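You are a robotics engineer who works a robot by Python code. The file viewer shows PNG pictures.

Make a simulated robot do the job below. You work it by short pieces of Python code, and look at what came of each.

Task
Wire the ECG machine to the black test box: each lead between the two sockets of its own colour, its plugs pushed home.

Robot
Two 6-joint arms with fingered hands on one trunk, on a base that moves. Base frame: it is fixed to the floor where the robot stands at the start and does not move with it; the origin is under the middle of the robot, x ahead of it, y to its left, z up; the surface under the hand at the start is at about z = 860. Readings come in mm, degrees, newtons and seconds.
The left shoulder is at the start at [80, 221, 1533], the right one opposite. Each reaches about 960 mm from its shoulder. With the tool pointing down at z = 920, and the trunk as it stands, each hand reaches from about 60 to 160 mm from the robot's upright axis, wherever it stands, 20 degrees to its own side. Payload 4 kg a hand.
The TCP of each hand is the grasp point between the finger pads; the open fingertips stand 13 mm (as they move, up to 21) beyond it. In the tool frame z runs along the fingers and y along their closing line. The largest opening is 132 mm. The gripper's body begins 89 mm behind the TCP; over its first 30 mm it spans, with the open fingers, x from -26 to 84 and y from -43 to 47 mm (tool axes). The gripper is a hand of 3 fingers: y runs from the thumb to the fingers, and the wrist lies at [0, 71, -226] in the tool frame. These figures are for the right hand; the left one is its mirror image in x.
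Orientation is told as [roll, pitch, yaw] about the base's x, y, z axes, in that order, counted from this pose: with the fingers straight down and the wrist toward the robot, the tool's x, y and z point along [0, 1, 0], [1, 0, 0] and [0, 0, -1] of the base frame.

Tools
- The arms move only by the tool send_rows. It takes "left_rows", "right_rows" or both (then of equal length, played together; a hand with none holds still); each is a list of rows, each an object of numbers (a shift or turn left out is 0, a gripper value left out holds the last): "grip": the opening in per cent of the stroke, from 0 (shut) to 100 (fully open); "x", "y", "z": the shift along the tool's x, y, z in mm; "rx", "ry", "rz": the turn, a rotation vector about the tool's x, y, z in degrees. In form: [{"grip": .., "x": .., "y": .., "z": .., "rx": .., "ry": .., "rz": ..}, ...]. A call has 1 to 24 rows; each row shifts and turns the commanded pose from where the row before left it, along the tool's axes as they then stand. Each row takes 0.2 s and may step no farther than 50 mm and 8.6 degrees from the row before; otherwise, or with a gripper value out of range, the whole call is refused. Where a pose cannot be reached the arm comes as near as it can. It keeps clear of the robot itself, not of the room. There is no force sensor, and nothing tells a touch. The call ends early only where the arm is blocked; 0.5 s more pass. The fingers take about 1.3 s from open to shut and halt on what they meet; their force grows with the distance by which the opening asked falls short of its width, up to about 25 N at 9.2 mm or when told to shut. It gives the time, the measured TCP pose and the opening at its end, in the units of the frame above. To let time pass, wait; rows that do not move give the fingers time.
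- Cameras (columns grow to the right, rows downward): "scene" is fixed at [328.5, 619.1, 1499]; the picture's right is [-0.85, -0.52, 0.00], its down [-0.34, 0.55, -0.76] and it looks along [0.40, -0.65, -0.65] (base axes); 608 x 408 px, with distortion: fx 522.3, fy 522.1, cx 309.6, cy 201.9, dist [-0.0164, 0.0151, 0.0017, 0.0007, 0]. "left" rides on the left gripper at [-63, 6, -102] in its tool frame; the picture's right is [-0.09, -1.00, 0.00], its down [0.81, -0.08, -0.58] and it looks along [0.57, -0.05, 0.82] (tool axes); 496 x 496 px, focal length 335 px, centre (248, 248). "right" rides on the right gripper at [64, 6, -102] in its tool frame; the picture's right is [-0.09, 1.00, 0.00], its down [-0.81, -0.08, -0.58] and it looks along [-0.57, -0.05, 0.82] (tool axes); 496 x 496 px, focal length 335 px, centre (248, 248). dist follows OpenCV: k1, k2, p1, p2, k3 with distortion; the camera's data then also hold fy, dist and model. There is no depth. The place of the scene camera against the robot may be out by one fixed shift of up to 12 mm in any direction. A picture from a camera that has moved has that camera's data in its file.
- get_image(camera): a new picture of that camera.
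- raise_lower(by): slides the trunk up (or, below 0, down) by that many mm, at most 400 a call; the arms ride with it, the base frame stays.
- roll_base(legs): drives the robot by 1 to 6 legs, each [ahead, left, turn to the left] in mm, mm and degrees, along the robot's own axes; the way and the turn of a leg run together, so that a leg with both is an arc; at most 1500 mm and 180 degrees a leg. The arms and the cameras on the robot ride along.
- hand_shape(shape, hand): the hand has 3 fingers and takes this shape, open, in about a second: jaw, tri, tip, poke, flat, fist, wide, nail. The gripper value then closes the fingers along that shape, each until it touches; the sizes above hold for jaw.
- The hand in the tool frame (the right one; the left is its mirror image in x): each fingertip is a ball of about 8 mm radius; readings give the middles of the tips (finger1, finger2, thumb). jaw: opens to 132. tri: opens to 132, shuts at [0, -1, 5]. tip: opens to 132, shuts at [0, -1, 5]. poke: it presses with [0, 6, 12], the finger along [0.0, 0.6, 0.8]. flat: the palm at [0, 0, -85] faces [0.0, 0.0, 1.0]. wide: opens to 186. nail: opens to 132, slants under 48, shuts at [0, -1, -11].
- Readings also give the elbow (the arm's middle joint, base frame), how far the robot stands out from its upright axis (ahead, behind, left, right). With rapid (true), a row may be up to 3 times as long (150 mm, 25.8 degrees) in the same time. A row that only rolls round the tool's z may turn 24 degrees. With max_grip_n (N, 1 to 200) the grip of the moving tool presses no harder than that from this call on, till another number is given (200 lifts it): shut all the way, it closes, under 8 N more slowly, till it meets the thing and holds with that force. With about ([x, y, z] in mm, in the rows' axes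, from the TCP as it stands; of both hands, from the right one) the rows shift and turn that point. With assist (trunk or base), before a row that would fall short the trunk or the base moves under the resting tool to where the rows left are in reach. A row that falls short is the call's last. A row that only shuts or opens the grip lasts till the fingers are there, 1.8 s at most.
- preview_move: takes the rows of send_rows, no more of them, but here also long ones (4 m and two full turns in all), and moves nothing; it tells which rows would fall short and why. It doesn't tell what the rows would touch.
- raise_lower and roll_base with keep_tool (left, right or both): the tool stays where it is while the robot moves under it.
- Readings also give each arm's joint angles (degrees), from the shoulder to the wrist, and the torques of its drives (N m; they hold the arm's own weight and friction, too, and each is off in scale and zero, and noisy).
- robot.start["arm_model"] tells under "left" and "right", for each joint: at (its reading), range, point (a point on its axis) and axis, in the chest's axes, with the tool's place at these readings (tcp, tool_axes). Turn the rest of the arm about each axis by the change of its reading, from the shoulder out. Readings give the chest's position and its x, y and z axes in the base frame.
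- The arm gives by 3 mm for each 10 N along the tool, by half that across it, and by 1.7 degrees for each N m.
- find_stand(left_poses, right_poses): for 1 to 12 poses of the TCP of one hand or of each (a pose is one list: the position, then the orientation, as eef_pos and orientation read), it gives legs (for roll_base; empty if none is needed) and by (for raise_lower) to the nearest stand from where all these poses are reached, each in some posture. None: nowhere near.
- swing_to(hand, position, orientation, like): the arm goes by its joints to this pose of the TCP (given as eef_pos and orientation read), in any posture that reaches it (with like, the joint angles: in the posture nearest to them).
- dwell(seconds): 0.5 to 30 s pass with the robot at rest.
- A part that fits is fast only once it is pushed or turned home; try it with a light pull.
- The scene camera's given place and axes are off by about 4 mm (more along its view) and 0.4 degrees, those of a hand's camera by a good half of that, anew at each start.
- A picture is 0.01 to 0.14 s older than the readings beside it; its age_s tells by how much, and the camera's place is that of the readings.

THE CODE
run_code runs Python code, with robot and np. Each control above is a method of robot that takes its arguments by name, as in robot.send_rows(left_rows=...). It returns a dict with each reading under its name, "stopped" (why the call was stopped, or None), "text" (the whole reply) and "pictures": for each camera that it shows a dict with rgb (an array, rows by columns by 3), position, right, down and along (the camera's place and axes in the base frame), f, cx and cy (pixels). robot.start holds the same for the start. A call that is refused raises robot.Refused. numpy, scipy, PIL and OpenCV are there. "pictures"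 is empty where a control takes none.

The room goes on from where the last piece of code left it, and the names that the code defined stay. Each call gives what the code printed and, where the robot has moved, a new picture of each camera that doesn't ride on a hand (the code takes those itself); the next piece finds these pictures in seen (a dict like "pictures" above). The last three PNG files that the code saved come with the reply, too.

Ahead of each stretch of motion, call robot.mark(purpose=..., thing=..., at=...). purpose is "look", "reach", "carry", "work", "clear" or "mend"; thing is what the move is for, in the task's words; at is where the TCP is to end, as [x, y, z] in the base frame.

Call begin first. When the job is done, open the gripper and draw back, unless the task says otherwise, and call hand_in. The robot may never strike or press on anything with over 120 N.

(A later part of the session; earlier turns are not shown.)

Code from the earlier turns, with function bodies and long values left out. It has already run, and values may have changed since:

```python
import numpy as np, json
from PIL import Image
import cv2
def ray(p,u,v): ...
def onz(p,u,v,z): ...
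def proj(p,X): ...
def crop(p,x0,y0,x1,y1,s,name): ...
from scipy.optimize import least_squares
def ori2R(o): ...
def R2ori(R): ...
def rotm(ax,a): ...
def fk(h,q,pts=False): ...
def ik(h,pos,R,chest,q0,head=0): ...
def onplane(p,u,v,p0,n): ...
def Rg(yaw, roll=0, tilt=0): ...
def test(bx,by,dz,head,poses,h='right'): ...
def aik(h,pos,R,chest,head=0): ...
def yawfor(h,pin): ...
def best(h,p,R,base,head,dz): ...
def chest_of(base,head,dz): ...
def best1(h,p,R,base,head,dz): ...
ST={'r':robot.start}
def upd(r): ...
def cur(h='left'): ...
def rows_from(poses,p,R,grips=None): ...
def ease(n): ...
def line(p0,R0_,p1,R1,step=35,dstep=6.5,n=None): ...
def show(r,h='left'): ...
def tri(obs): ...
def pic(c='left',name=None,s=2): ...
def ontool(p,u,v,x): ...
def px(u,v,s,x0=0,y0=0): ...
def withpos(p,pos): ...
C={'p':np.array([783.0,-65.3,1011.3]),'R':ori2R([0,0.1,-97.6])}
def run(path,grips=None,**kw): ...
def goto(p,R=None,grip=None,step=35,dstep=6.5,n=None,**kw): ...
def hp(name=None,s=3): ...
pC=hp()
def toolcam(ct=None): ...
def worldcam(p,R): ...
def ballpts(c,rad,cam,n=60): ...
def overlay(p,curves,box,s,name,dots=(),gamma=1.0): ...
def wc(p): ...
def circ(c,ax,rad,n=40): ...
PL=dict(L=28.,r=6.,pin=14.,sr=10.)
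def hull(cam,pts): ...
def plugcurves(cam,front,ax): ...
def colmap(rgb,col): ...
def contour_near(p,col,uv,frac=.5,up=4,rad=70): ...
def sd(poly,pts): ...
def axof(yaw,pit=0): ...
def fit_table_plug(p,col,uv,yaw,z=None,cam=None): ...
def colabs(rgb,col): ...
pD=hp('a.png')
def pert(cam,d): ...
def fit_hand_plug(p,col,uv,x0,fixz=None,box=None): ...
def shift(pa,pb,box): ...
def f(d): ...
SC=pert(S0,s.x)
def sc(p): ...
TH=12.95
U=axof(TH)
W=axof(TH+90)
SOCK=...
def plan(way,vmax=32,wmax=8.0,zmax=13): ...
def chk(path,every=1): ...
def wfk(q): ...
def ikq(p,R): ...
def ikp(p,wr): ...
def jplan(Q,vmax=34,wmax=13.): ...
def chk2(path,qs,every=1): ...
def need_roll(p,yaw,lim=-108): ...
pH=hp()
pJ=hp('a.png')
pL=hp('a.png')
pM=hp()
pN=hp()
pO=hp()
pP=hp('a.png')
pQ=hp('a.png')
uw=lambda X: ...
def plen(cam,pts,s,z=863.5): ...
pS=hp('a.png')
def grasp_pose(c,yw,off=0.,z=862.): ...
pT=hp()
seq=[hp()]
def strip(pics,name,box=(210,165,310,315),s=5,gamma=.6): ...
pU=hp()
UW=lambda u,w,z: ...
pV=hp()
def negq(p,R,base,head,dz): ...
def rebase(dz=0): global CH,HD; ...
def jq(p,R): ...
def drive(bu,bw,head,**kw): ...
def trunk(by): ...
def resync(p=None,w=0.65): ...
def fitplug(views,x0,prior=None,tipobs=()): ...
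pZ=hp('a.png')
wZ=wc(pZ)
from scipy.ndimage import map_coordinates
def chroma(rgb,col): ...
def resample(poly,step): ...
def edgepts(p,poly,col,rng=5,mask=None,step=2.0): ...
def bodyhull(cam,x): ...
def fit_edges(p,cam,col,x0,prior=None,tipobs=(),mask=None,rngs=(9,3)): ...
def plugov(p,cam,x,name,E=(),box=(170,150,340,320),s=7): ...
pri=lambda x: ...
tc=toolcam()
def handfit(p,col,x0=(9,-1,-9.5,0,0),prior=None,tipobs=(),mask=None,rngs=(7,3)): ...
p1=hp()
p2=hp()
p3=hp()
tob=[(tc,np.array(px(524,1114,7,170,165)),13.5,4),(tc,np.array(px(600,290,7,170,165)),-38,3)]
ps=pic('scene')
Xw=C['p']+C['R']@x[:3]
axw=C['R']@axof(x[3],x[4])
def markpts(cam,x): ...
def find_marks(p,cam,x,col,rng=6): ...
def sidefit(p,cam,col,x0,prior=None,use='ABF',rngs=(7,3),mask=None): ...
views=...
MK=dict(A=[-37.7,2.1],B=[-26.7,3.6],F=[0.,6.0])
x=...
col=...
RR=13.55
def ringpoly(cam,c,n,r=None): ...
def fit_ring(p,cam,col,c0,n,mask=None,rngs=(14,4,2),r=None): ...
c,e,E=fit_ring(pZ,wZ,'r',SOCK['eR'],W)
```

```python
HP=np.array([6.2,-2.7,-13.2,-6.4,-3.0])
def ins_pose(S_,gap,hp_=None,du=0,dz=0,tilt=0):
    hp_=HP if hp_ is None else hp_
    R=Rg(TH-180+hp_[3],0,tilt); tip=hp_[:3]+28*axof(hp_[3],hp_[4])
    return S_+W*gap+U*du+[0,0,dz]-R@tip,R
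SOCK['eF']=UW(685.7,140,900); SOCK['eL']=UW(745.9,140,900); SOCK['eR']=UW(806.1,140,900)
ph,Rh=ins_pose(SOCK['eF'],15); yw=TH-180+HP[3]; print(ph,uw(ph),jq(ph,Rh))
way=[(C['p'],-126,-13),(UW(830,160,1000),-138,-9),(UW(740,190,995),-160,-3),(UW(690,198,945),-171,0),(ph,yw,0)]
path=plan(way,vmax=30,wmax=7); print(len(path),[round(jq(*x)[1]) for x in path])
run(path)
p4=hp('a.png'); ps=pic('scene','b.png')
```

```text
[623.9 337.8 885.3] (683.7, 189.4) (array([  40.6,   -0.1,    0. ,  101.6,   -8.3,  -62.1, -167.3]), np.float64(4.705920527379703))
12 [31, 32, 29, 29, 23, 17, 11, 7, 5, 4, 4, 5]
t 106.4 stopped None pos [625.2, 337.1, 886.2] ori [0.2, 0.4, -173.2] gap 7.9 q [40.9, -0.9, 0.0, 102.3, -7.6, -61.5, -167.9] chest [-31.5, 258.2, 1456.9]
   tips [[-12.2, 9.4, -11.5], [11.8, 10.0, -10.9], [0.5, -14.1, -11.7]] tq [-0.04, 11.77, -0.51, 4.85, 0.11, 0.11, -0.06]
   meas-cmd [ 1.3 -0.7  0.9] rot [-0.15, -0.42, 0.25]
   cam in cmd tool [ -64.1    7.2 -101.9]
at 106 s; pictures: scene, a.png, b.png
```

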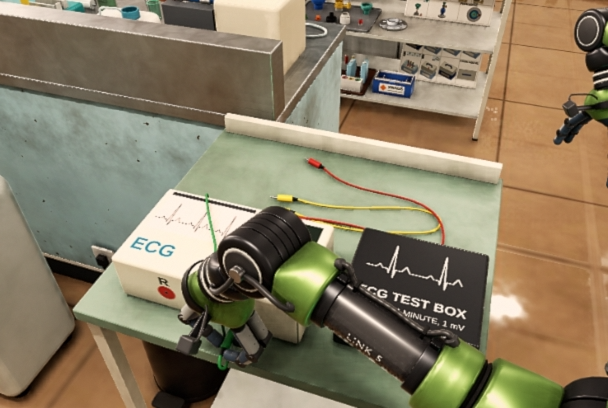

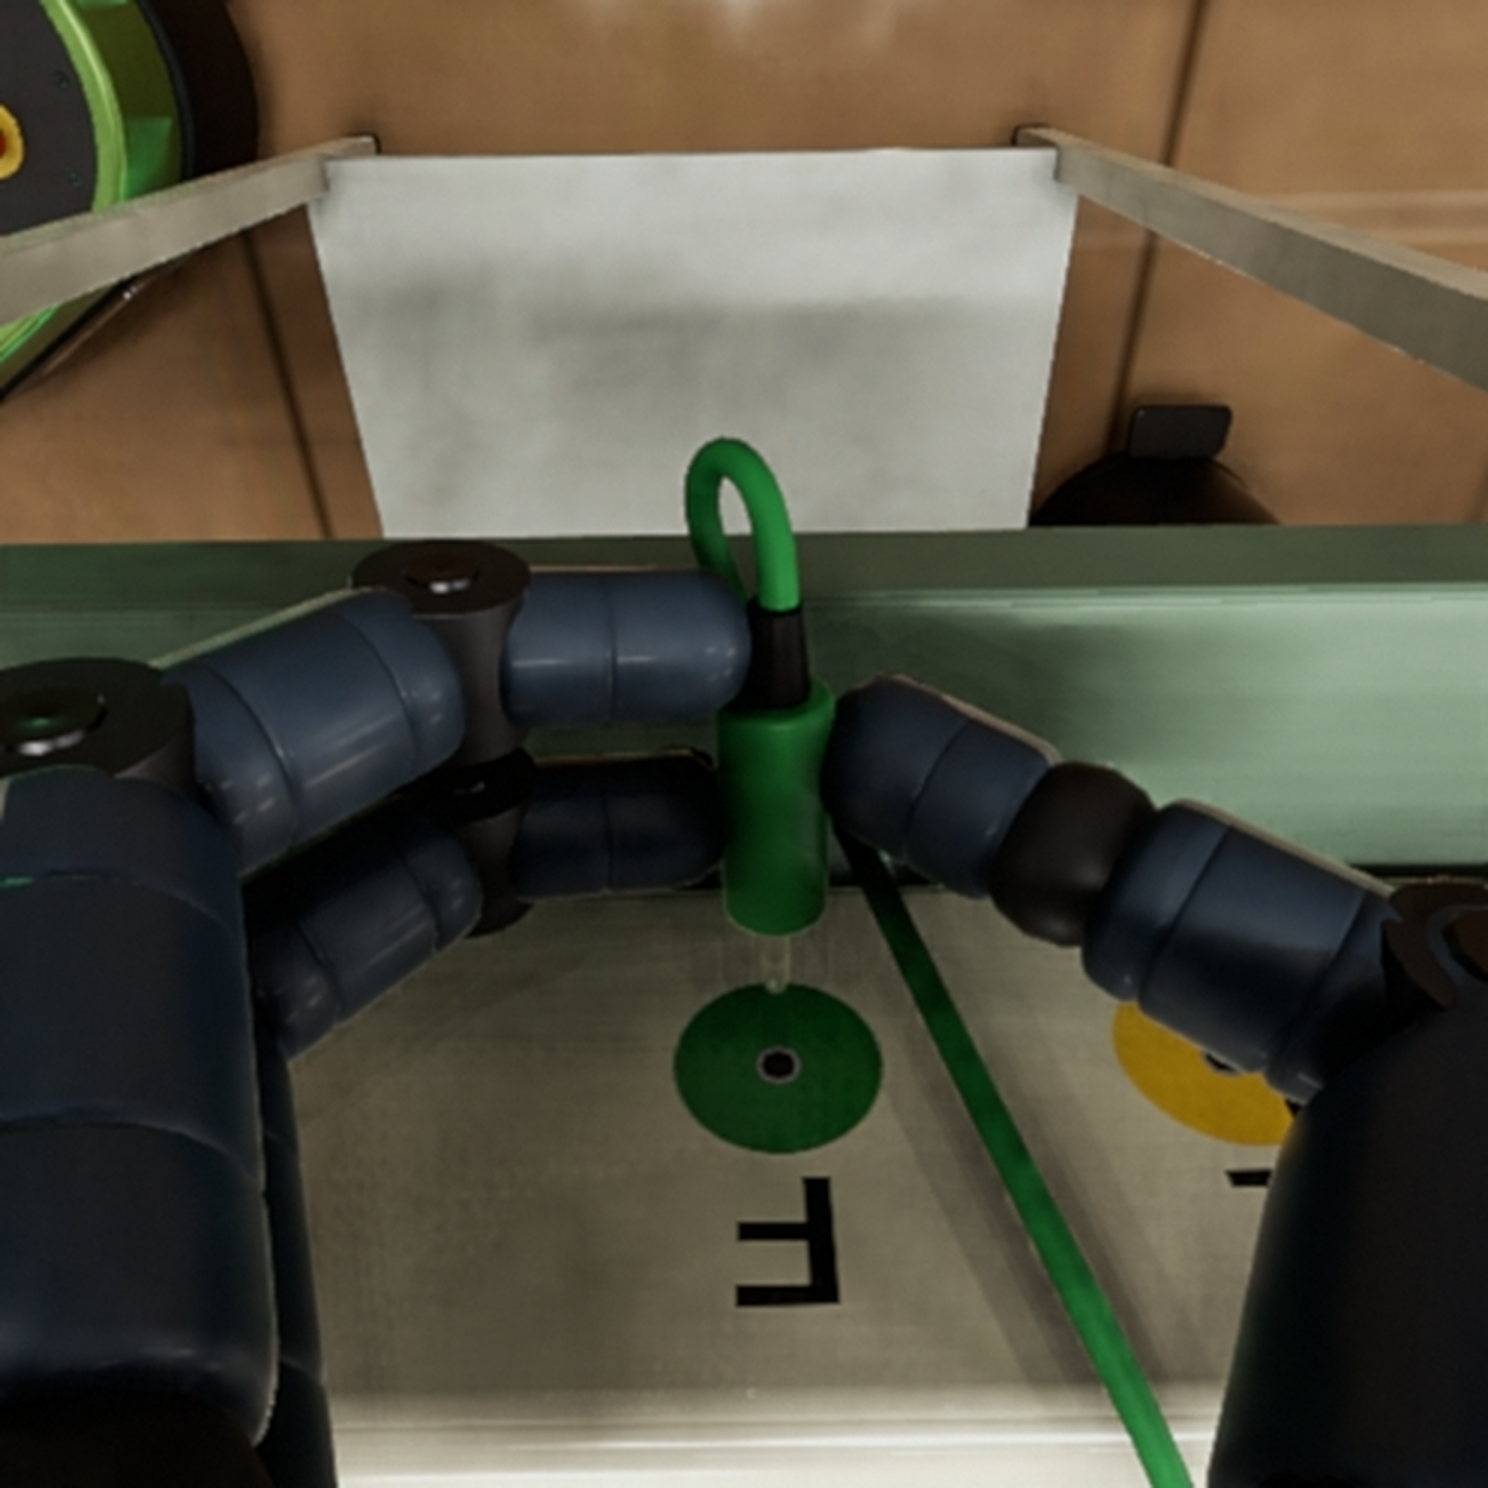

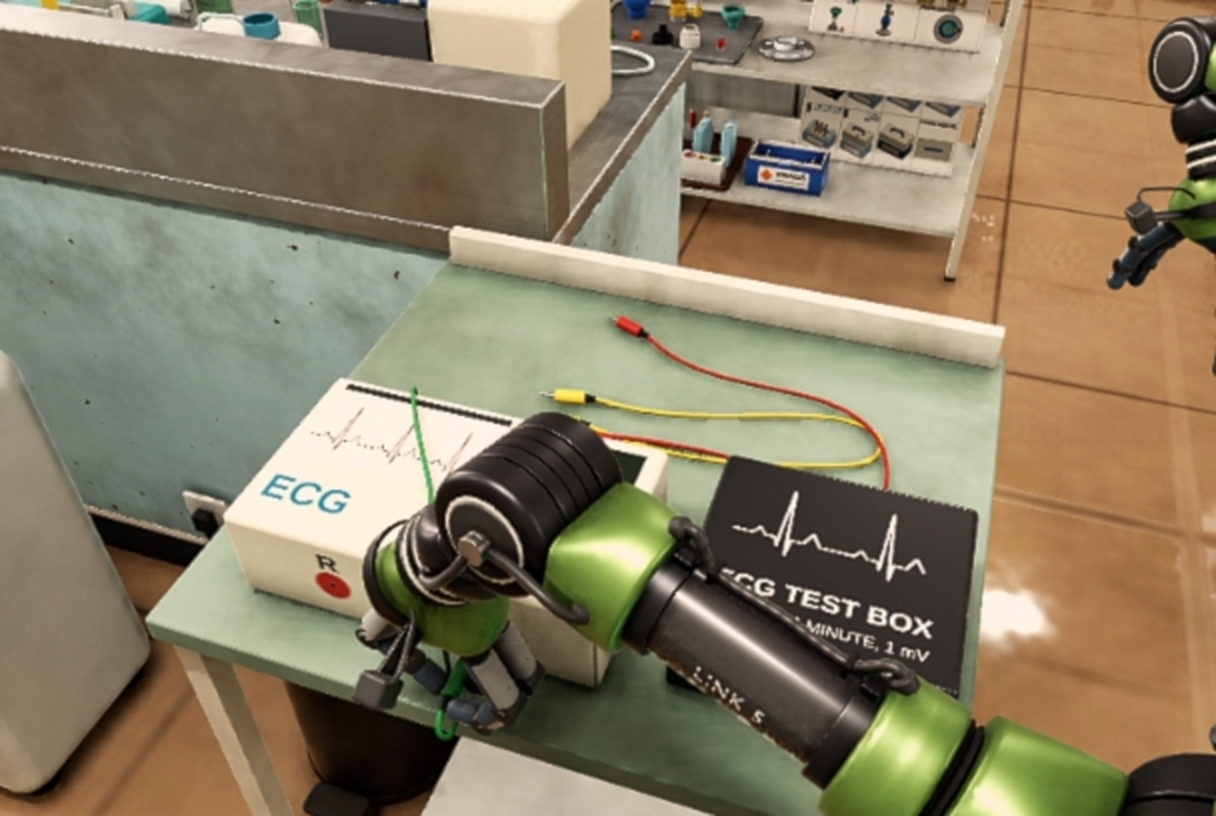

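```python
def measure(p,col,hp0,S0,name='a.png',box=(205,185,315,395),tipuv=None,pr=None):
    Cp,CR=p['C']; n=CR.T@W
    x,res,E,mk=sidefit(p,tc,col,hp0,use='AF',prior=pr or (lambda x:np.array([(x[2]-hp0[2])/.5,(x[4]-hp0[4])/3])),rngs=(4,2))
    ax=axof(x[3],x[4]); tip=x[:3]+28*ax
    pl_=np.vstack([plugcurves(tc,x[:3]+14*ax,ax)[0],plugcurves(tc,x[:3]+14*ax,ax)[1]]); hl=cv2.convexHull(pl_.astype(np.float32))
    c,e,E2=fit_ring(p,tc,col,CR.T@(S0-Cp),n,mask=lambda q:cv2.pointPolygonTest(hl,(float(q[0]),float(q[1])),True)<-3,rngs=(9,3,2))
    d=CR@(c-tip); print('plug',x,res,'ring',c,round(e,2),len(E2),'world',uw(Cp+CR@c),round((Cp+CR@c)[2],1),'\n hole-tip: dU %.1f dW %.1f dz %.1f'%(d@U,d@W,d[2]))
    overlay(p,plugcurves(tc,x[:3]+14*ax,ax)+[ringpoly(tc,c,n),ringpoly(tc,c,n,2.1)],box,7,name,gamma=.5)
    return x,Cp+CR@c,d
x4,S4,d4=measure(p4,'g',HP,SOCK['eF'])
print(shift(p3,p4,(246,196,272,240)))
```

```text
plug [  6.4  -2.9 -13.   -7.1  -5.6] [ 0. -0.] ring [ 47.1  -7.5 -16.2] 0.14 91 world (686.0, 141.7) 901.6 
 hole-tip: dU -0.2 dW -13.1 dz 0.5
[ 1.3 -0.1]
at 106 s; pictures: a.png
```

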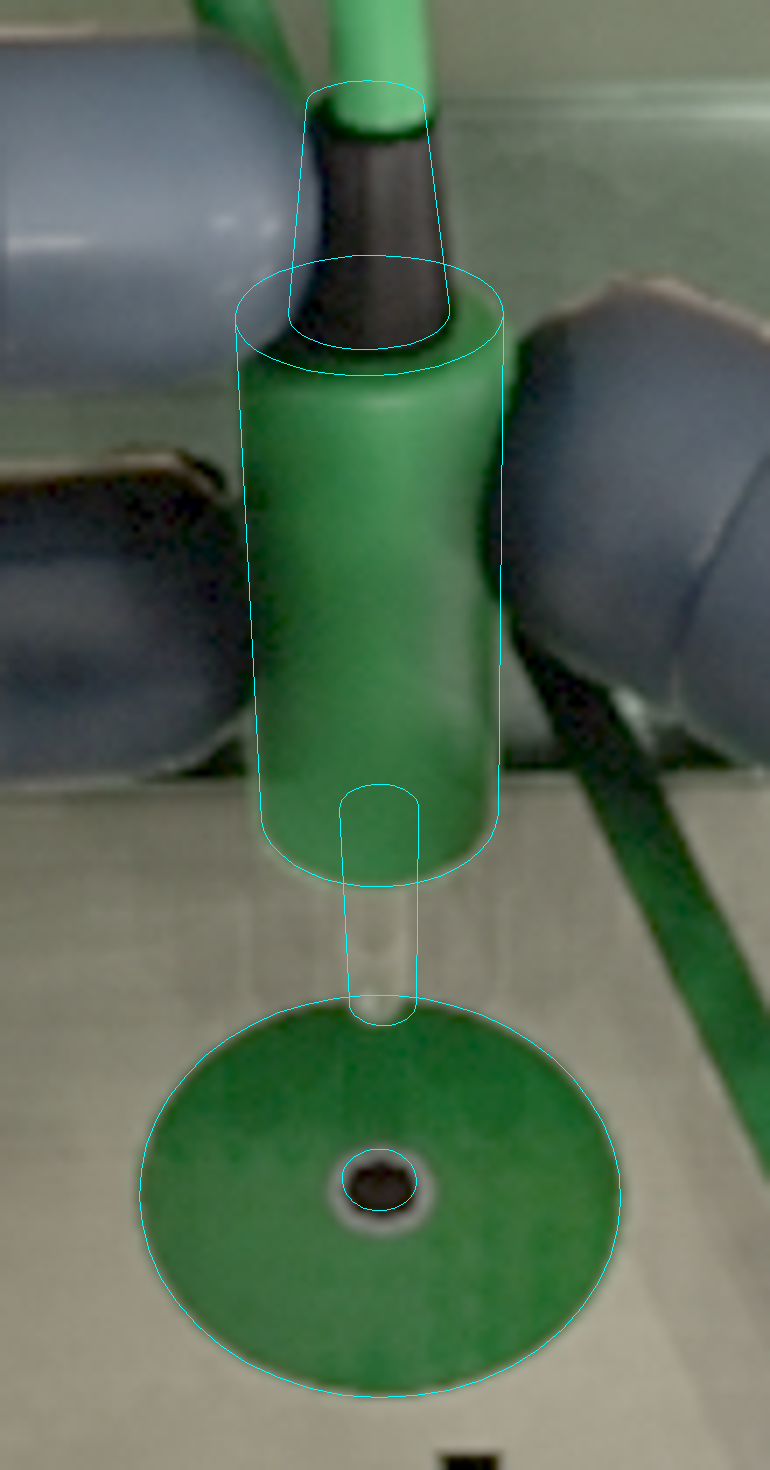

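```python
HP=x4.copy(); HP[3]=-6.0; HP[1]=-2.9
ph,Rh=ins_pose(S4,2.5,tilt=-4); print(ph-C['p'],jq(ph,Rh))
robot.mark(purpose='work',thing='green lead, first plug into the ECG F socket',at=(ph-W*16).tolist())
goto(ph,Rh,n=4)
p5=hp(); x5,S5,d5=measure(p5,'g',HP,S4)
overlay(p5,[],(225,285,295,365),14,'b.png',gamma=.5)
```

```text
[ 2.3 -9.3  2.9] (array([  36.9,    1. ,    0. ,  100.7,  -14.5,  -63.9, -164. ]), np.float64(7.987609426467031))
t 107.5 stopped None pos [628.3, 328.0, 888.6] ori [-3.5, 0.4, -173.4] gap 7.9 q [37.2, 0.1, 0.0, 101.6, -13.3, -63.3, -165.0] chest [-31.3, 258.1, 1456.9]
   tips [[-12.2, 9.4, -11.5], [11.8, 10.0, -10.9], [0.5, -14.1, -11.7]] tq [-0.67, 12.01, 0.23, 4.79, -0.14, 0.12, -0.02]
   meas-cmd [ 2.1 -0.5  0.3] rot [-0.45, -0.46, -0.35]
   cam in cmd tool [ -63.8    6.6 -101.5]
plug [  6.5  -2.9 -12.9  -7.   -5.4] [ 0. -0.] ring [ 36.9  -6.2 -16.8] 0.08 85 world (686.1, 141.4) 902.5 
 hole-tip: dU -0.4 dW -2.8 dz 1.1
at 107 s; pictures: scene, a.png, b.png
```

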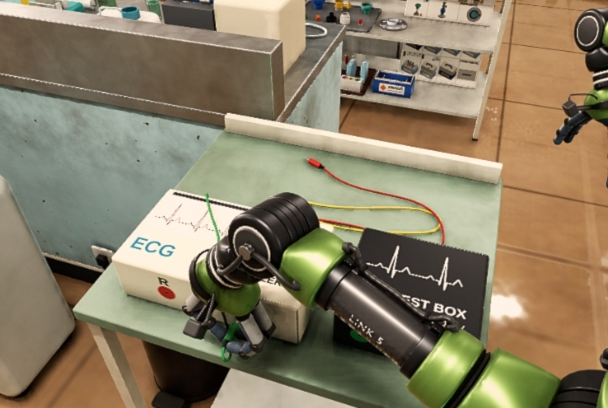

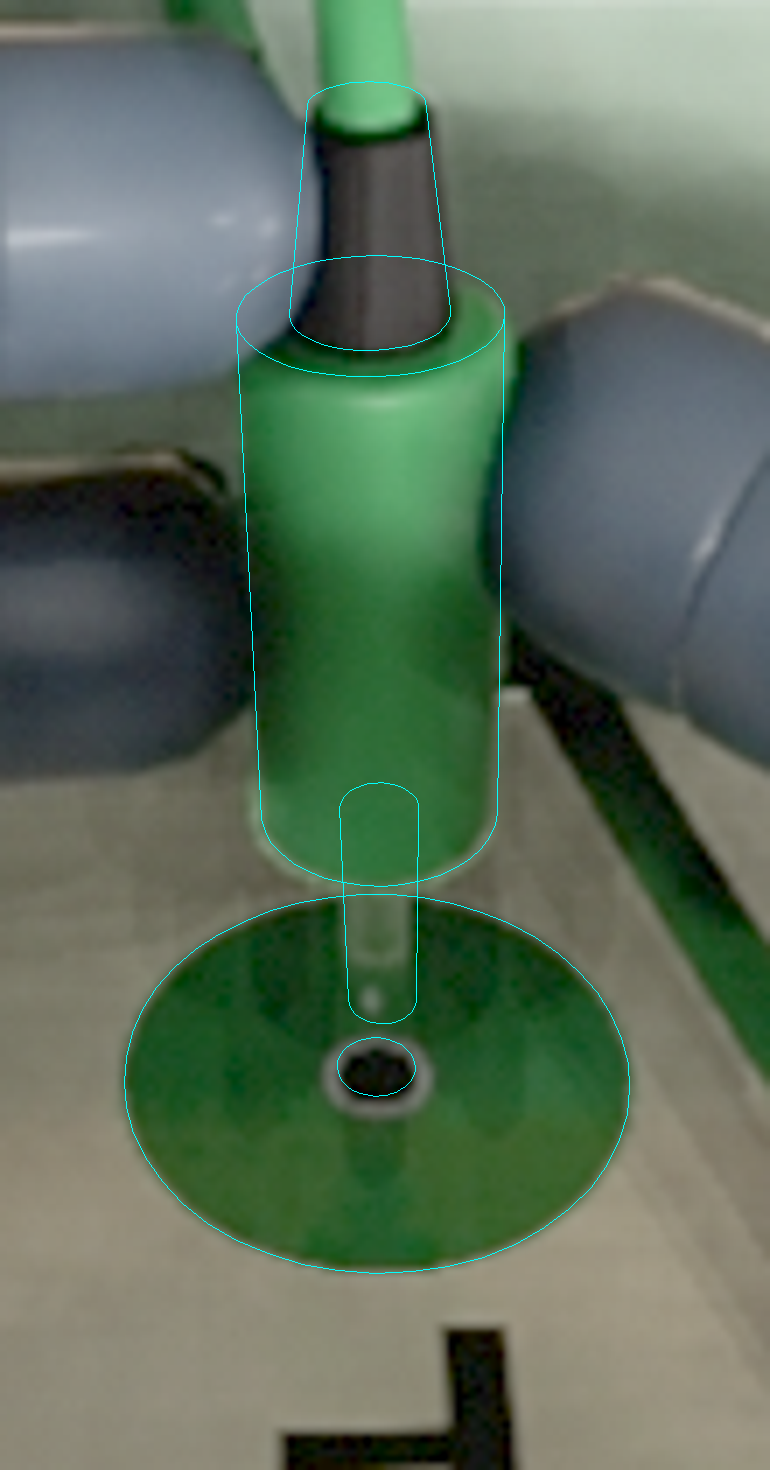

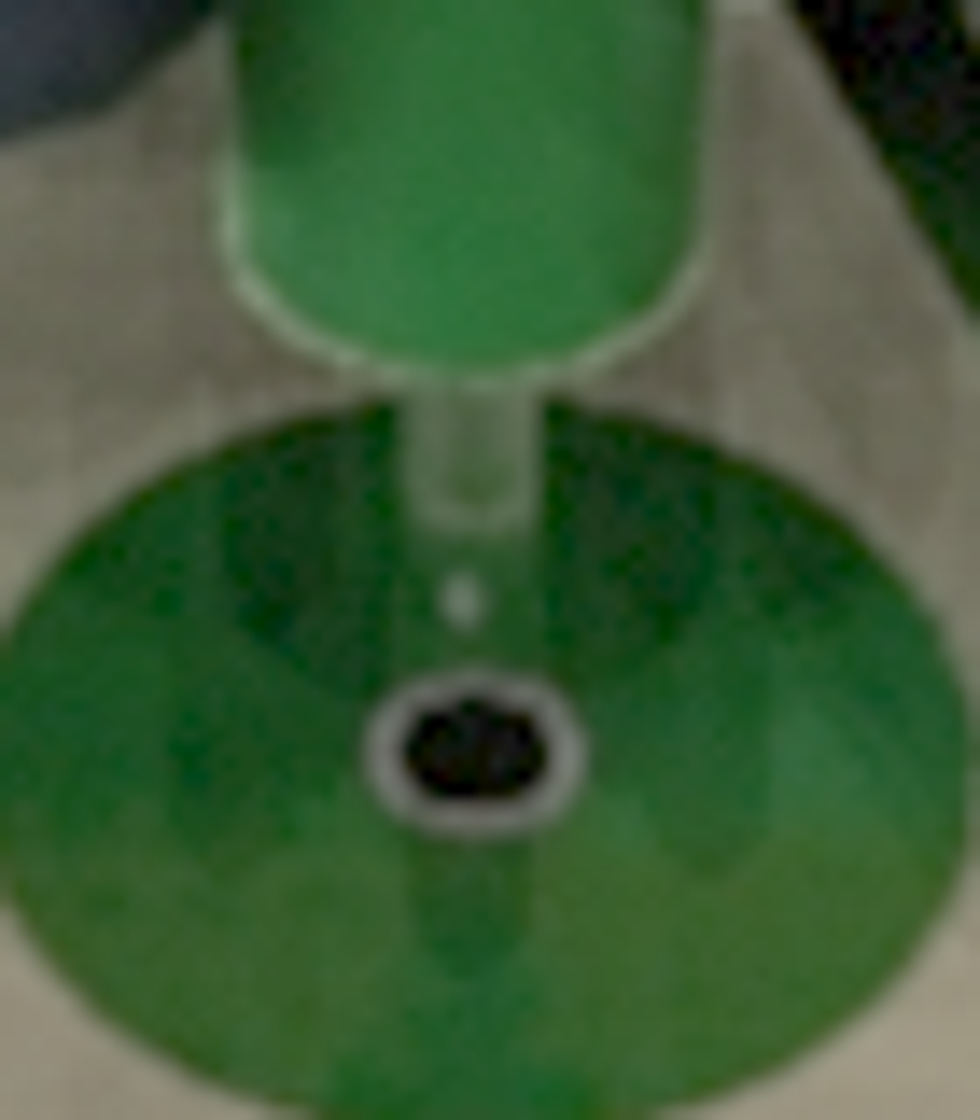

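```python
import inspect
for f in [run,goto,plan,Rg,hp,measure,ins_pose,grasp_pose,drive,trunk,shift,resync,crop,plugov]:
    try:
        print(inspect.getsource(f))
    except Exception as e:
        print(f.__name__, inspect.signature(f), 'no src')
print(C['p'], uw(C['p']))
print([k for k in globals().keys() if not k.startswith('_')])
```

```text
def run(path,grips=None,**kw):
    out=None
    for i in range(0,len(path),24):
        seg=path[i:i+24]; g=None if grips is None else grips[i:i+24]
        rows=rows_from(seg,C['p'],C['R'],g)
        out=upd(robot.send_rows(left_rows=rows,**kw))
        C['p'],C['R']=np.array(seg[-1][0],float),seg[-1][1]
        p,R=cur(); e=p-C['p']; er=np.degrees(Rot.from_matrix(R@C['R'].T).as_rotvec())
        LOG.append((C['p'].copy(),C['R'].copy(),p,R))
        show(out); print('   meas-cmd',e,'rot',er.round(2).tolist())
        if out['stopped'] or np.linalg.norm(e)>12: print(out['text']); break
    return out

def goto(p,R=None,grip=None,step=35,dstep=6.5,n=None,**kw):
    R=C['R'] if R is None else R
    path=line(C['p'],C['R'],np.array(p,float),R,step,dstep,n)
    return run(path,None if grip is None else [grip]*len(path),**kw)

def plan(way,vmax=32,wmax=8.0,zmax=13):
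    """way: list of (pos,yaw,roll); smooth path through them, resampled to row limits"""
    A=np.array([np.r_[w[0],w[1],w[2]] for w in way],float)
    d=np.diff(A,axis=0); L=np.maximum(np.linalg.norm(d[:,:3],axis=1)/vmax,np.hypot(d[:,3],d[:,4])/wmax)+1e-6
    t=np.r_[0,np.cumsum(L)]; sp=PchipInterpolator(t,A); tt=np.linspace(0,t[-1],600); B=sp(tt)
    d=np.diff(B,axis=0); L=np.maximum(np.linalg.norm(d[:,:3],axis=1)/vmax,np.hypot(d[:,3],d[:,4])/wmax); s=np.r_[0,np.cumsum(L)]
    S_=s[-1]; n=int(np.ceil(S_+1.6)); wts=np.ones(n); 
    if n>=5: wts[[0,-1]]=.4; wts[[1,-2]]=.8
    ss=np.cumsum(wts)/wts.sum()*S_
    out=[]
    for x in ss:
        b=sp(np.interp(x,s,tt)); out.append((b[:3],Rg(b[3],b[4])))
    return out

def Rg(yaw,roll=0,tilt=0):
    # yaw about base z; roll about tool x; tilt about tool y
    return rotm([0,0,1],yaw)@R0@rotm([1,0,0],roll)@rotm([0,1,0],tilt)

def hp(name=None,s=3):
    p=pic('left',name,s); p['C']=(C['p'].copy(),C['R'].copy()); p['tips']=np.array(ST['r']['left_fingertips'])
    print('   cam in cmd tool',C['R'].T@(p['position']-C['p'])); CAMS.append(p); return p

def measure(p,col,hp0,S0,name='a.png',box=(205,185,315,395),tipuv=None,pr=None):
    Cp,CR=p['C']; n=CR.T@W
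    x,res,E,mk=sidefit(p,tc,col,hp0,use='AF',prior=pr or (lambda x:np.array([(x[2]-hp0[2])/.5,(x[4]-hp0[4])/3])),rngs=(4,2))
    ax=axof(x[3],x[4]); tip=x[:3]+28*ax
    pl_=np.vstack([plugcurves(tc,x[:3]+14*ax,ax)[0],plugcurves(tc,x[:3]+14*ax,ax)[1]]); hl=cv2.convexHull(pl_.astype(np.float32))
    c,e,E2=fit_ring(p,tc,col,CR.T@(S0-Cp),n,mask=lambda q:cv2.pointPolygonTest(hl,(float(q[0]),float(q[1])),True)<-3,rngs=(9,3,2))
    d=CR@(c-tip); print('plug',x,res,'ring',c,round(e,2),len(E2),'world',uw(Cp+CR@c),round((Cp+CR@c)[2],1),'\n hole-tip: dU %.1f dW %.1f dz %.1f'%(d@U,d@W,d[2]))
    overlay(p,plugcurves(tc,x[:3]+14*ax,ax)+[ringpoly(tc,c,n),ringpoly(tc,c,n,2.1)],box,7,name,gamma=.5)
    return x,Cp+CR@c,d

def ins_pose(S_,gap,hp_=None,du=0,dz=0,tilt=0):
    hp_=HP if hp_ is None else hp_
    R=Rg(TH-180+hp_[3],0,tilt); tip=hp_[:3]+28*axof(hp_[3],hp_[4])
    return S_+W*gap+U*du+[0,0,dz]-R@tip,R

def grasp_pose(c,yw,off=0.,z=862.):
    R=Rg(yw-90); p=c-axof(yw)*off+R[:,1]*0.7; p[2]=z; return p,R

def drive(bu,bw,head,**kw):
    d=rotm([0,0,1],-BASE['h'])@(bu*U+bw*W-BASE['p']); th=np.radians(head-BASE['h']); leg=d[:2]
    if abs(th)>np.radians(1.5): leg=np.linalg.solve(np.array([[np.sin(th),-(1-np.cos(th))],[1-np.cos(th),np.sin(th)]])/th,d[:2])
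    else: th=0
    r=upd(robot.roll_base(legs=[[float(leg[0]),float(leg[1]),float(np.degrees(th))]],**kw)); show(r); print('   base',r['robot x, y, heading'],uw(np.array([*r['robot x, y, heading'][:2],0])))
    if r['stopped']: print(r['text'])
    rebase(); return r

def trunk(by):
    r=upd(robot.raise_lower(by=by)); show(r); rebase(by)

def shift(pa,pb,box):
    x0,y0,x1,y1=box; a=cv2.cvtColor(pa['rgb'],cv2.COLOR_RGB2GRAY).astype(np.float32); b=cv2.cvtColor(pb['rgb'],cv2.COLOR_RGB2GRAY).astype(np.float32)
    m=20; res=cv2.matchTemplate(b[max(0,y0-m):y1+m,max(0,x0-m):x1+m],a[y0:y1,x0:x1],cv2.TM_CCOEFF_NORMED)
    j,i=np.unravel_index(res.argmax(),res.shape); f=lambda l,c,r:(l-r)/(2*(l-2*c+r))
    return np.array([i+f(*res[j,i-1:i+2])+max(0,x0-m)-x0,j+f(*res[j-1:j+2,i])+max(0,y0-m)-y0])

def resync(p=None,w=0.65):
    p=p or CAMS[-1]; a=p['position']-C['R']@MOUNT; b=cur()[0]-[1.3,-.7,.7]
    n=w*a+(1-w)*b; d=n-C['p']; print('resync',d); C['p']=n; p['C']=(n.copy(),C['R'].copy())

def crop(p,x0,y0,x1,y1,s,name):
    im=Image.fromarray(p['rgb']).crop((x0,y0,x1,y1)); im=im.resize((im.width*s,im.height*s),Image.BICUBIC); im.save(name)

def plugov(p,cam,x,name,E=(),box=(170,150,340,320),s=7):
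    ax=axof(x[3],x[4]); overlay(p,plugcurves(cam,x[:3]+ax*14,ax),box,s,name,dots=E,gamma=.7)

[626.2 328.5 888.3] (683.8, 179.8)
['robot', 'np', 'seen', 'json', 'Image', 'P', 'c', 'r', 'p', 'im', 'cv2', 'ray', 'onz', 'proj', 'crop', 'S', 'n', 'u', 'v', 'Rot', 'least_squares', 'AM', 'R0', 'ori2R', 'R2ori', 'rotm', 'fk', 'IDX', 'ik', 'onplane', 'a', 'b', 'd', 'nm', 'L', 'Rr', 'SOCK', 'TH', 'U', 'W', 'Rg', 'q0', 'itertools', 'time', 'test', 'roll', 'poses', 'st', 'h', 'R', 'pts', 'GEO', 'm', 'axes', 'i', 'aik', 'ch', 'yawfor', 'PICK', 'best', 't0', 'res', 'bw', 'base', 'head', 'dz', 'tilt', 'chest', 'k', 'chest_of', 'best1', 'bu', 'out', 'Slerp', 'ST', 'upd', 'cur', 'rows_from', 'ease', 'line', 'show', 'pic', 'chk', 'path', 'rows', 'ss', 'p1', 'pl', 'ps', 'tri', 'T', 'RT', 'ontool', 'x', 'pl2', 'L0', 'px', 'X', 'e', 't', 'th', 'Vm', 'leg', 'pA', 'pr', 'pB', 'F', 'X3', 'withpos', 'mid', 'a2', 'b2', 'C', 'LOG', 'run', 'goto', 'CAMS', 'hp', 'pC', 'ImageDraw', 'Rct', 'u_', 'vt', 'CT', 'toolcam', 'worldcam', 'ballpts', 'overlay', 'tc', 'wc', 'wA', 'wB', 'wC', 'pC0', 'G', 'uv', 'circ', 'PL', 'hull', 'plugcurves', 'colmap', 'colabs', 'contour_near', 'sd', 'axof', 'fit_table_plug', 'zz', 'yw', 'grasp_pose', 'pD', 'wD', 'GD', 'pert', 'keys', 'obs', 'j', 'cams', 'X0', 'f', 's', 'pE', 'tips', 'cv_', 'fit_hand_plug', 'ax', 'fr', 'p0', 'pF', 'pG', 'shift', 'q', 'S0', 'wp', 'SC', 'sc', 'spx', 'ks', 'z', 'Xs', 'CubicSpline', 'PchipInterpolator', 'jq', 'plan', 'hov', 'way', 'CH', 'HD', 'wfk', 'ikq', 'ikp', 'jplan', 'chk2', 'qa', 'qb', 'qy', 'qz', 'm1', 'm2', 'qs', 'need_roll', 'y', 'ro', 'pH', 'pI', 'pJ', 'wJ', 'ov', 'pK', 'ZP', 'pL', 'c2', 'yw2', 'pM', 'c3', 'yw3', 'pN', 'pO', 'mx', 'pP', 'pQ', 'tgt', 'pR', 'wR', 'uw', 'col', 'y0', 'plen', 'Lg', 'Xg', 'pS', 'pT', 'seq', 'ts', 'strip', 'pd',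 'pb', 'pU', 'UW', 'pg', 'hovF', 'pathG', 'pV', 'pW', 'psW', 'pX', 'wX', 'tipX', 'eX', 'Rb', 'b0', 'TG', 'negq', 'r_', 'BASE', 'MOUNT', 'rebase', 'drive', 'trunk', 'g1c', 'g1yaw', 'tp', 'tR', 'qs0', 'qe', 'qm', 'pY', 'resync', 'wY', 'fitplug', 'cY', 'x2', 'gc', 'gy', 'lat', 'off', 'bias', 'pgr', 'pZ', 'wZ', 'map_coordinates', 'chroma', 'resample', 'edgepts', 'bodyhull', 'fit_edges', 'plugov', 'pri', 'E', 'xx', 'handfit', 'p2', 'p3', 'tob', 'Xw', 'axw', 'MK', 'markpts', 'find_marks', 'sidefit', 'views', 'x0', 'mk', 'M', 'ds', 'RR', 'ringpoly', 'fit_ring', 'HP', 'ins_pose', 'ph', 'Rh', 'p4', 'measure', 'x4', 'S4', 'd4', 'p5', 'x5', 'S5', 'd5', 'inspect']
at 107 s; pictures: none, as the robot has not moved
```

```python
p6=hp('b.png',2)
x6,S6,d6=measure(p6,'green' if False else inspect.signature(measure).parameters['col'].default if False else col,x5,S5) if False else (None,None,None)
print(x5,S5,d5,HP, ST['r'].keys())
```

```text
cam in cmd tool [ -63.8    6.6 -101.5]
[  6.5  -2.9 -12.9  -7.   -5.4] [636.9 291.6 902.5] [ 0.2 -2.8  1.1] [  6.4  -2.9 -13.   -6.   -5.6] dict_keys(['stopped', 'text', 't', 'left_eef_pos', 'left_orientation', 'left_finger_gap', 'left_shape', 'left_fingertips', 'left_joint angles', 'left_joint torques', 'left_elbow', 'right_eef_pos', 'right_orientation', 'right_finger_gap', 'right_shape', 'right_fingertips', 'right_joint angles', 'right_joint torques', 'right_elbow', "left joints allow a turn about the tool's z of", 'trunk travel left (down, up)', 'robot x, y, heading', 'stands out', 'chest position', 'chest axes', 'pictures'])
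at 107 s; pictures: b.png
```

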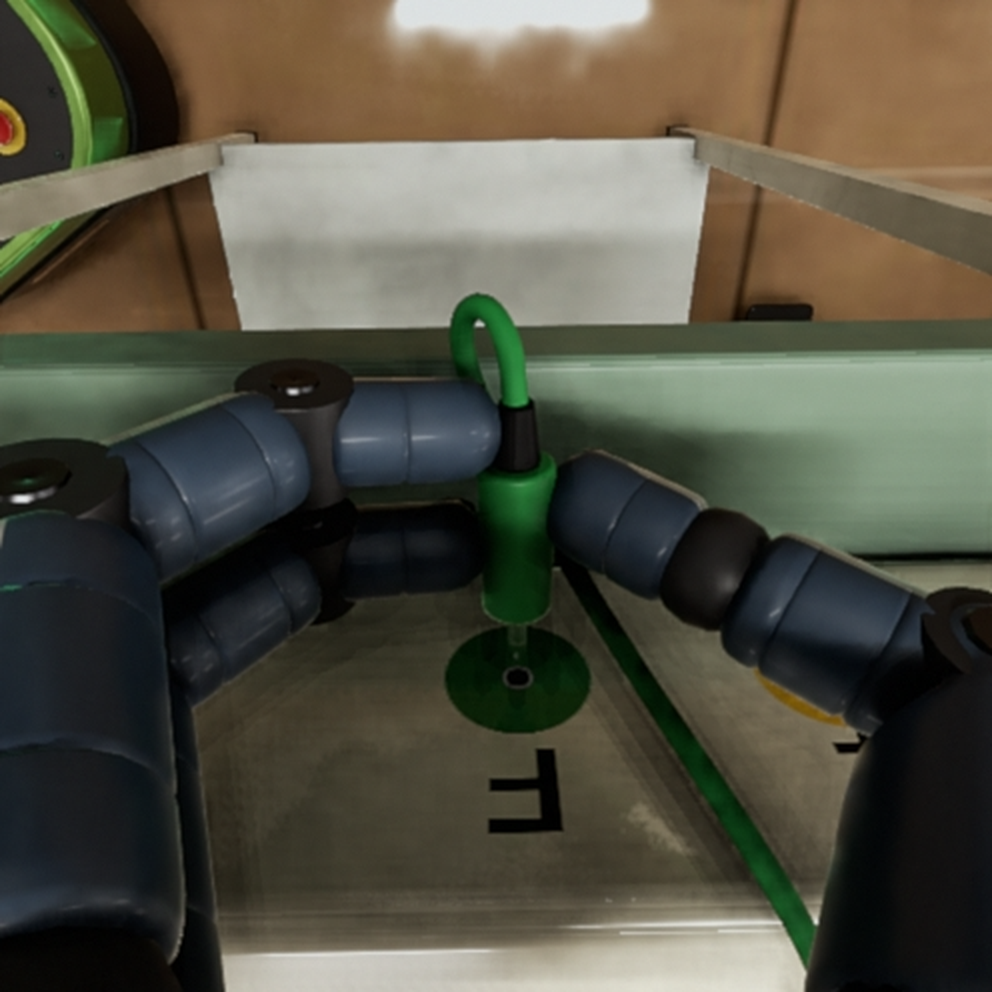

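```python
x6,S6,d6=measure(p6,'g',x5,S5)
strip_src=inspect.getsource(strip); print(strip_src)
im=Image.fromarray(((p6['rgb']/255.)**0.5*255).astype(np.uint8)).crop((225,295,295,375)).resize((70*12,80*12),Image.BICUBIC); im.save('b.png')
```

```text
plug [  6.5  -2.9 -12.8  -7.   -5.4] [ 0. -0.] ring [ 36.8  -6.2 -16.8] 0.09 85 world (686.1, 141.4) 902.5 
 hole-tip: dU -0.3 dW -2.7 dz 1.1
at 107 s; pictures: a.png, b.png
```

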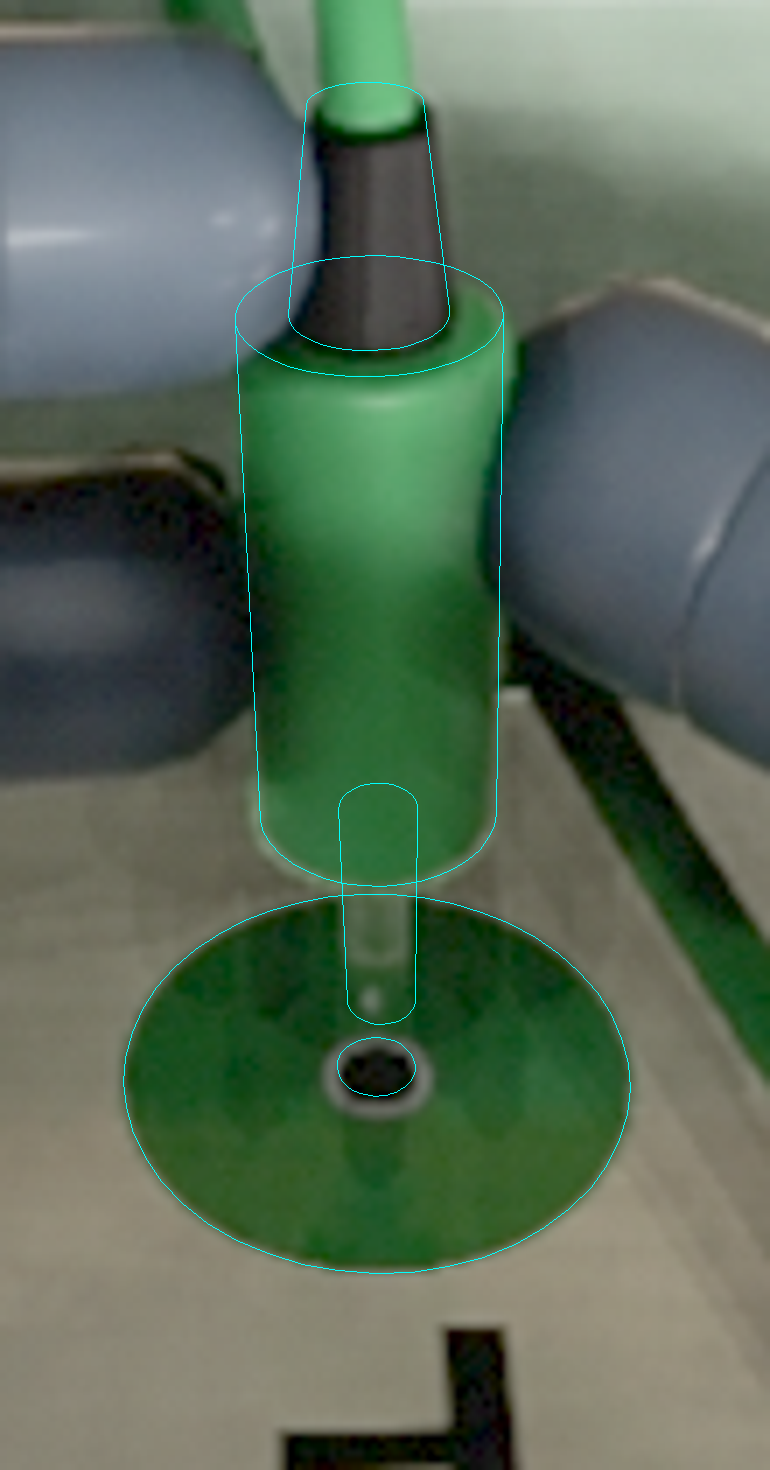

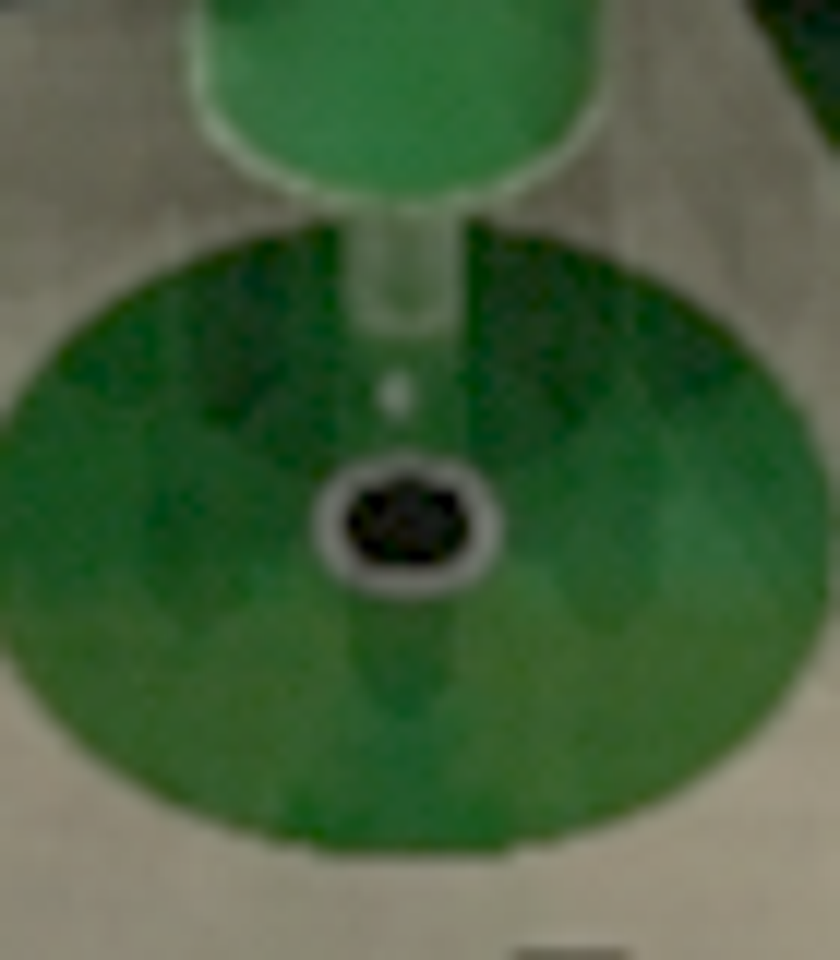

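```python
robot.mark(purpose='work',thing='green plug into the ECG green socket',at=[float(v) for v in C['p']-W*18])
p0_=C['p'].copy()
run([(p0_-W*1.5+[0,0,.7],C['R']),(p0_-W*4.5+[0,0,.8],C['R']),(p0_-W*8+[0,0,.8],C['R'])])
p7=hp('b.png',2)
x7,S7,d7=measure(p7,'g',x6,S6)
```

```text
t 108.4 stopped None pos [629.2, 321.1, 888.8] ori [-3.5, 0.3, -173.3] gap 7.9 q [36.1, 0.6, 0.0, 101.2, -14.1, -63.7, -163.8] chest [-31.4, 258.3, 1456.9]
   tips [[-12.2, 9.4, -11.5], [11.8, 10.0, -10.9], [0.5, -14.1, -11.7]] tq [-0.76, 12.74, -1.19, 5.01, 0.03, 0.19, -0.07]
   meas-cmd [ 1.3  0.4 -0.3] rot [-0.46, -0.36, -0.25]
   cam in cmd tool [ -64.     5.5 -101.9]
plug [  7.7  -3.  -11.3  -7.7  -7. ] [ 0. -0.] ring [ 29.3  -5.8 -15.6] 0.1 81 world (686.4, 141.0) 902.6 
 hole-tip: dU -0.3 dW 5.9 dz 1.3
at 108 s; pictures: scene, b.png, a.png
```

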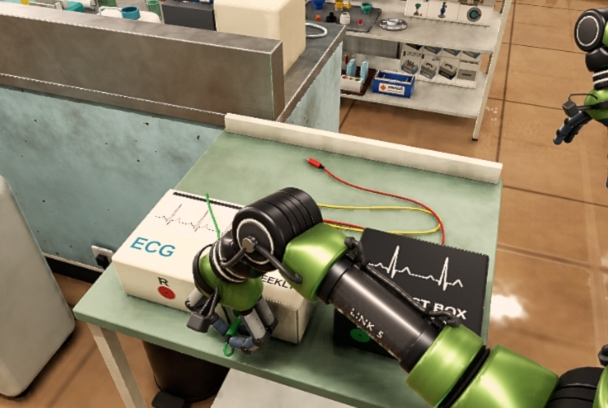

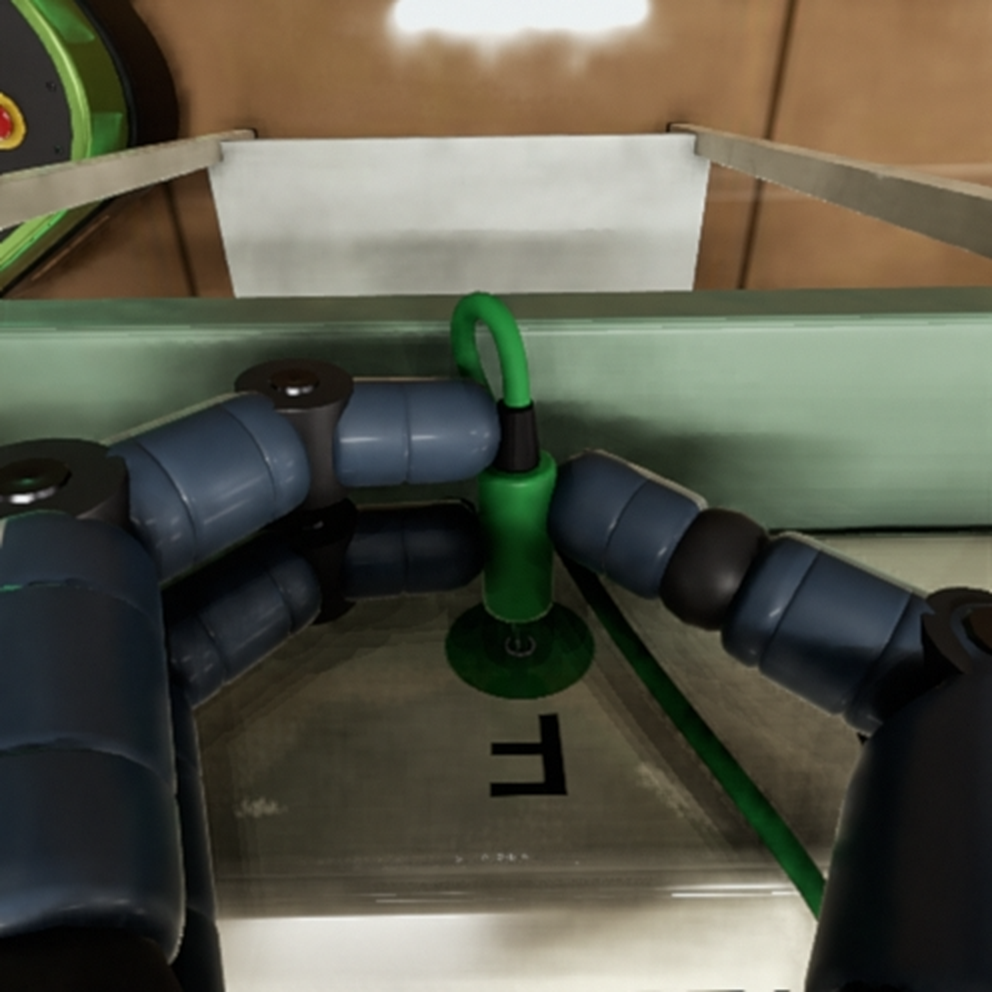

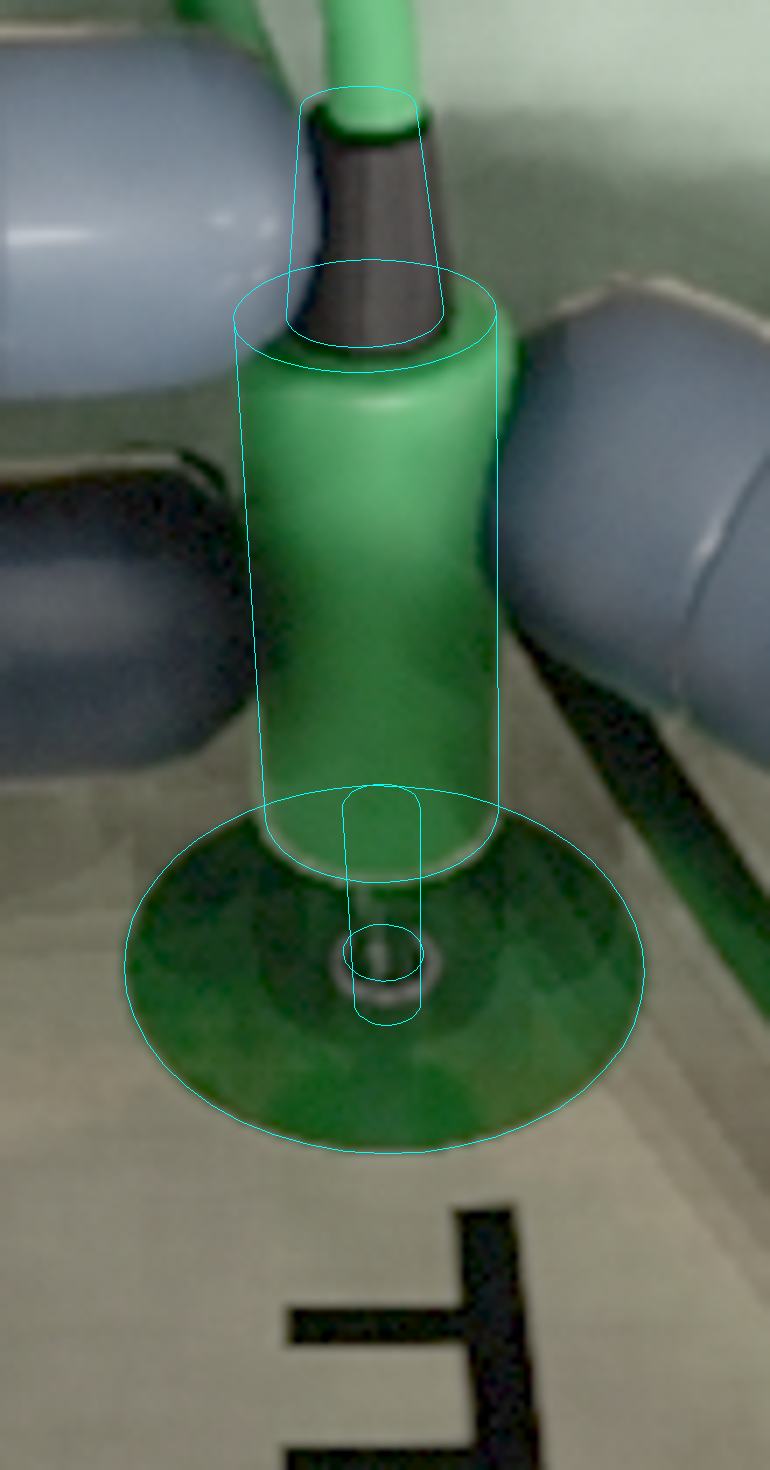

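```python
p0_=C['p'].copy()
run([(p0_-W*3.5,C['R']),(p0_-W*7,C['R']),(p0_-W*10,C['R'])])
p8=hp('b.png',2)
strip([p6,p7,p8],'a.png',box=(205,185,315,395),s=4)
for nm_,bx in dict(plugrear=(243,200,278,245),F=(235,345,290,405)).items(): print(nm_,shift(p7,p8,bx))
```

```text
t 109.4 stopped None pos [631.6, 313.4, 890.4] ori [-3.5, 0.2, -173.3] gap 7.9 q [35.0, 1.1, 0.0, 100.7, -14.9, -64.0, -162.6] chest [-31.8, 257.8, 1456.9]
   tips [[-12.2, 9.4, -11.5], [11.8, 10.0, -10.9], [0.5, -14.1, -11.7]] tq [-3.69, 14.26, -0.44, 5.58, 1.02, 0.47, 0.41]
   meas-cmd [1.4 2.4 1.3] rot [-0.47, -0.26, -0.25]
   cam in cmd tool [ -67.4    6.4 -101.1]
plugrear [-0.1 -2.6]
F [ -1.1 -16. ]
at 109 s; pictures: scene, b.png, a.png
```

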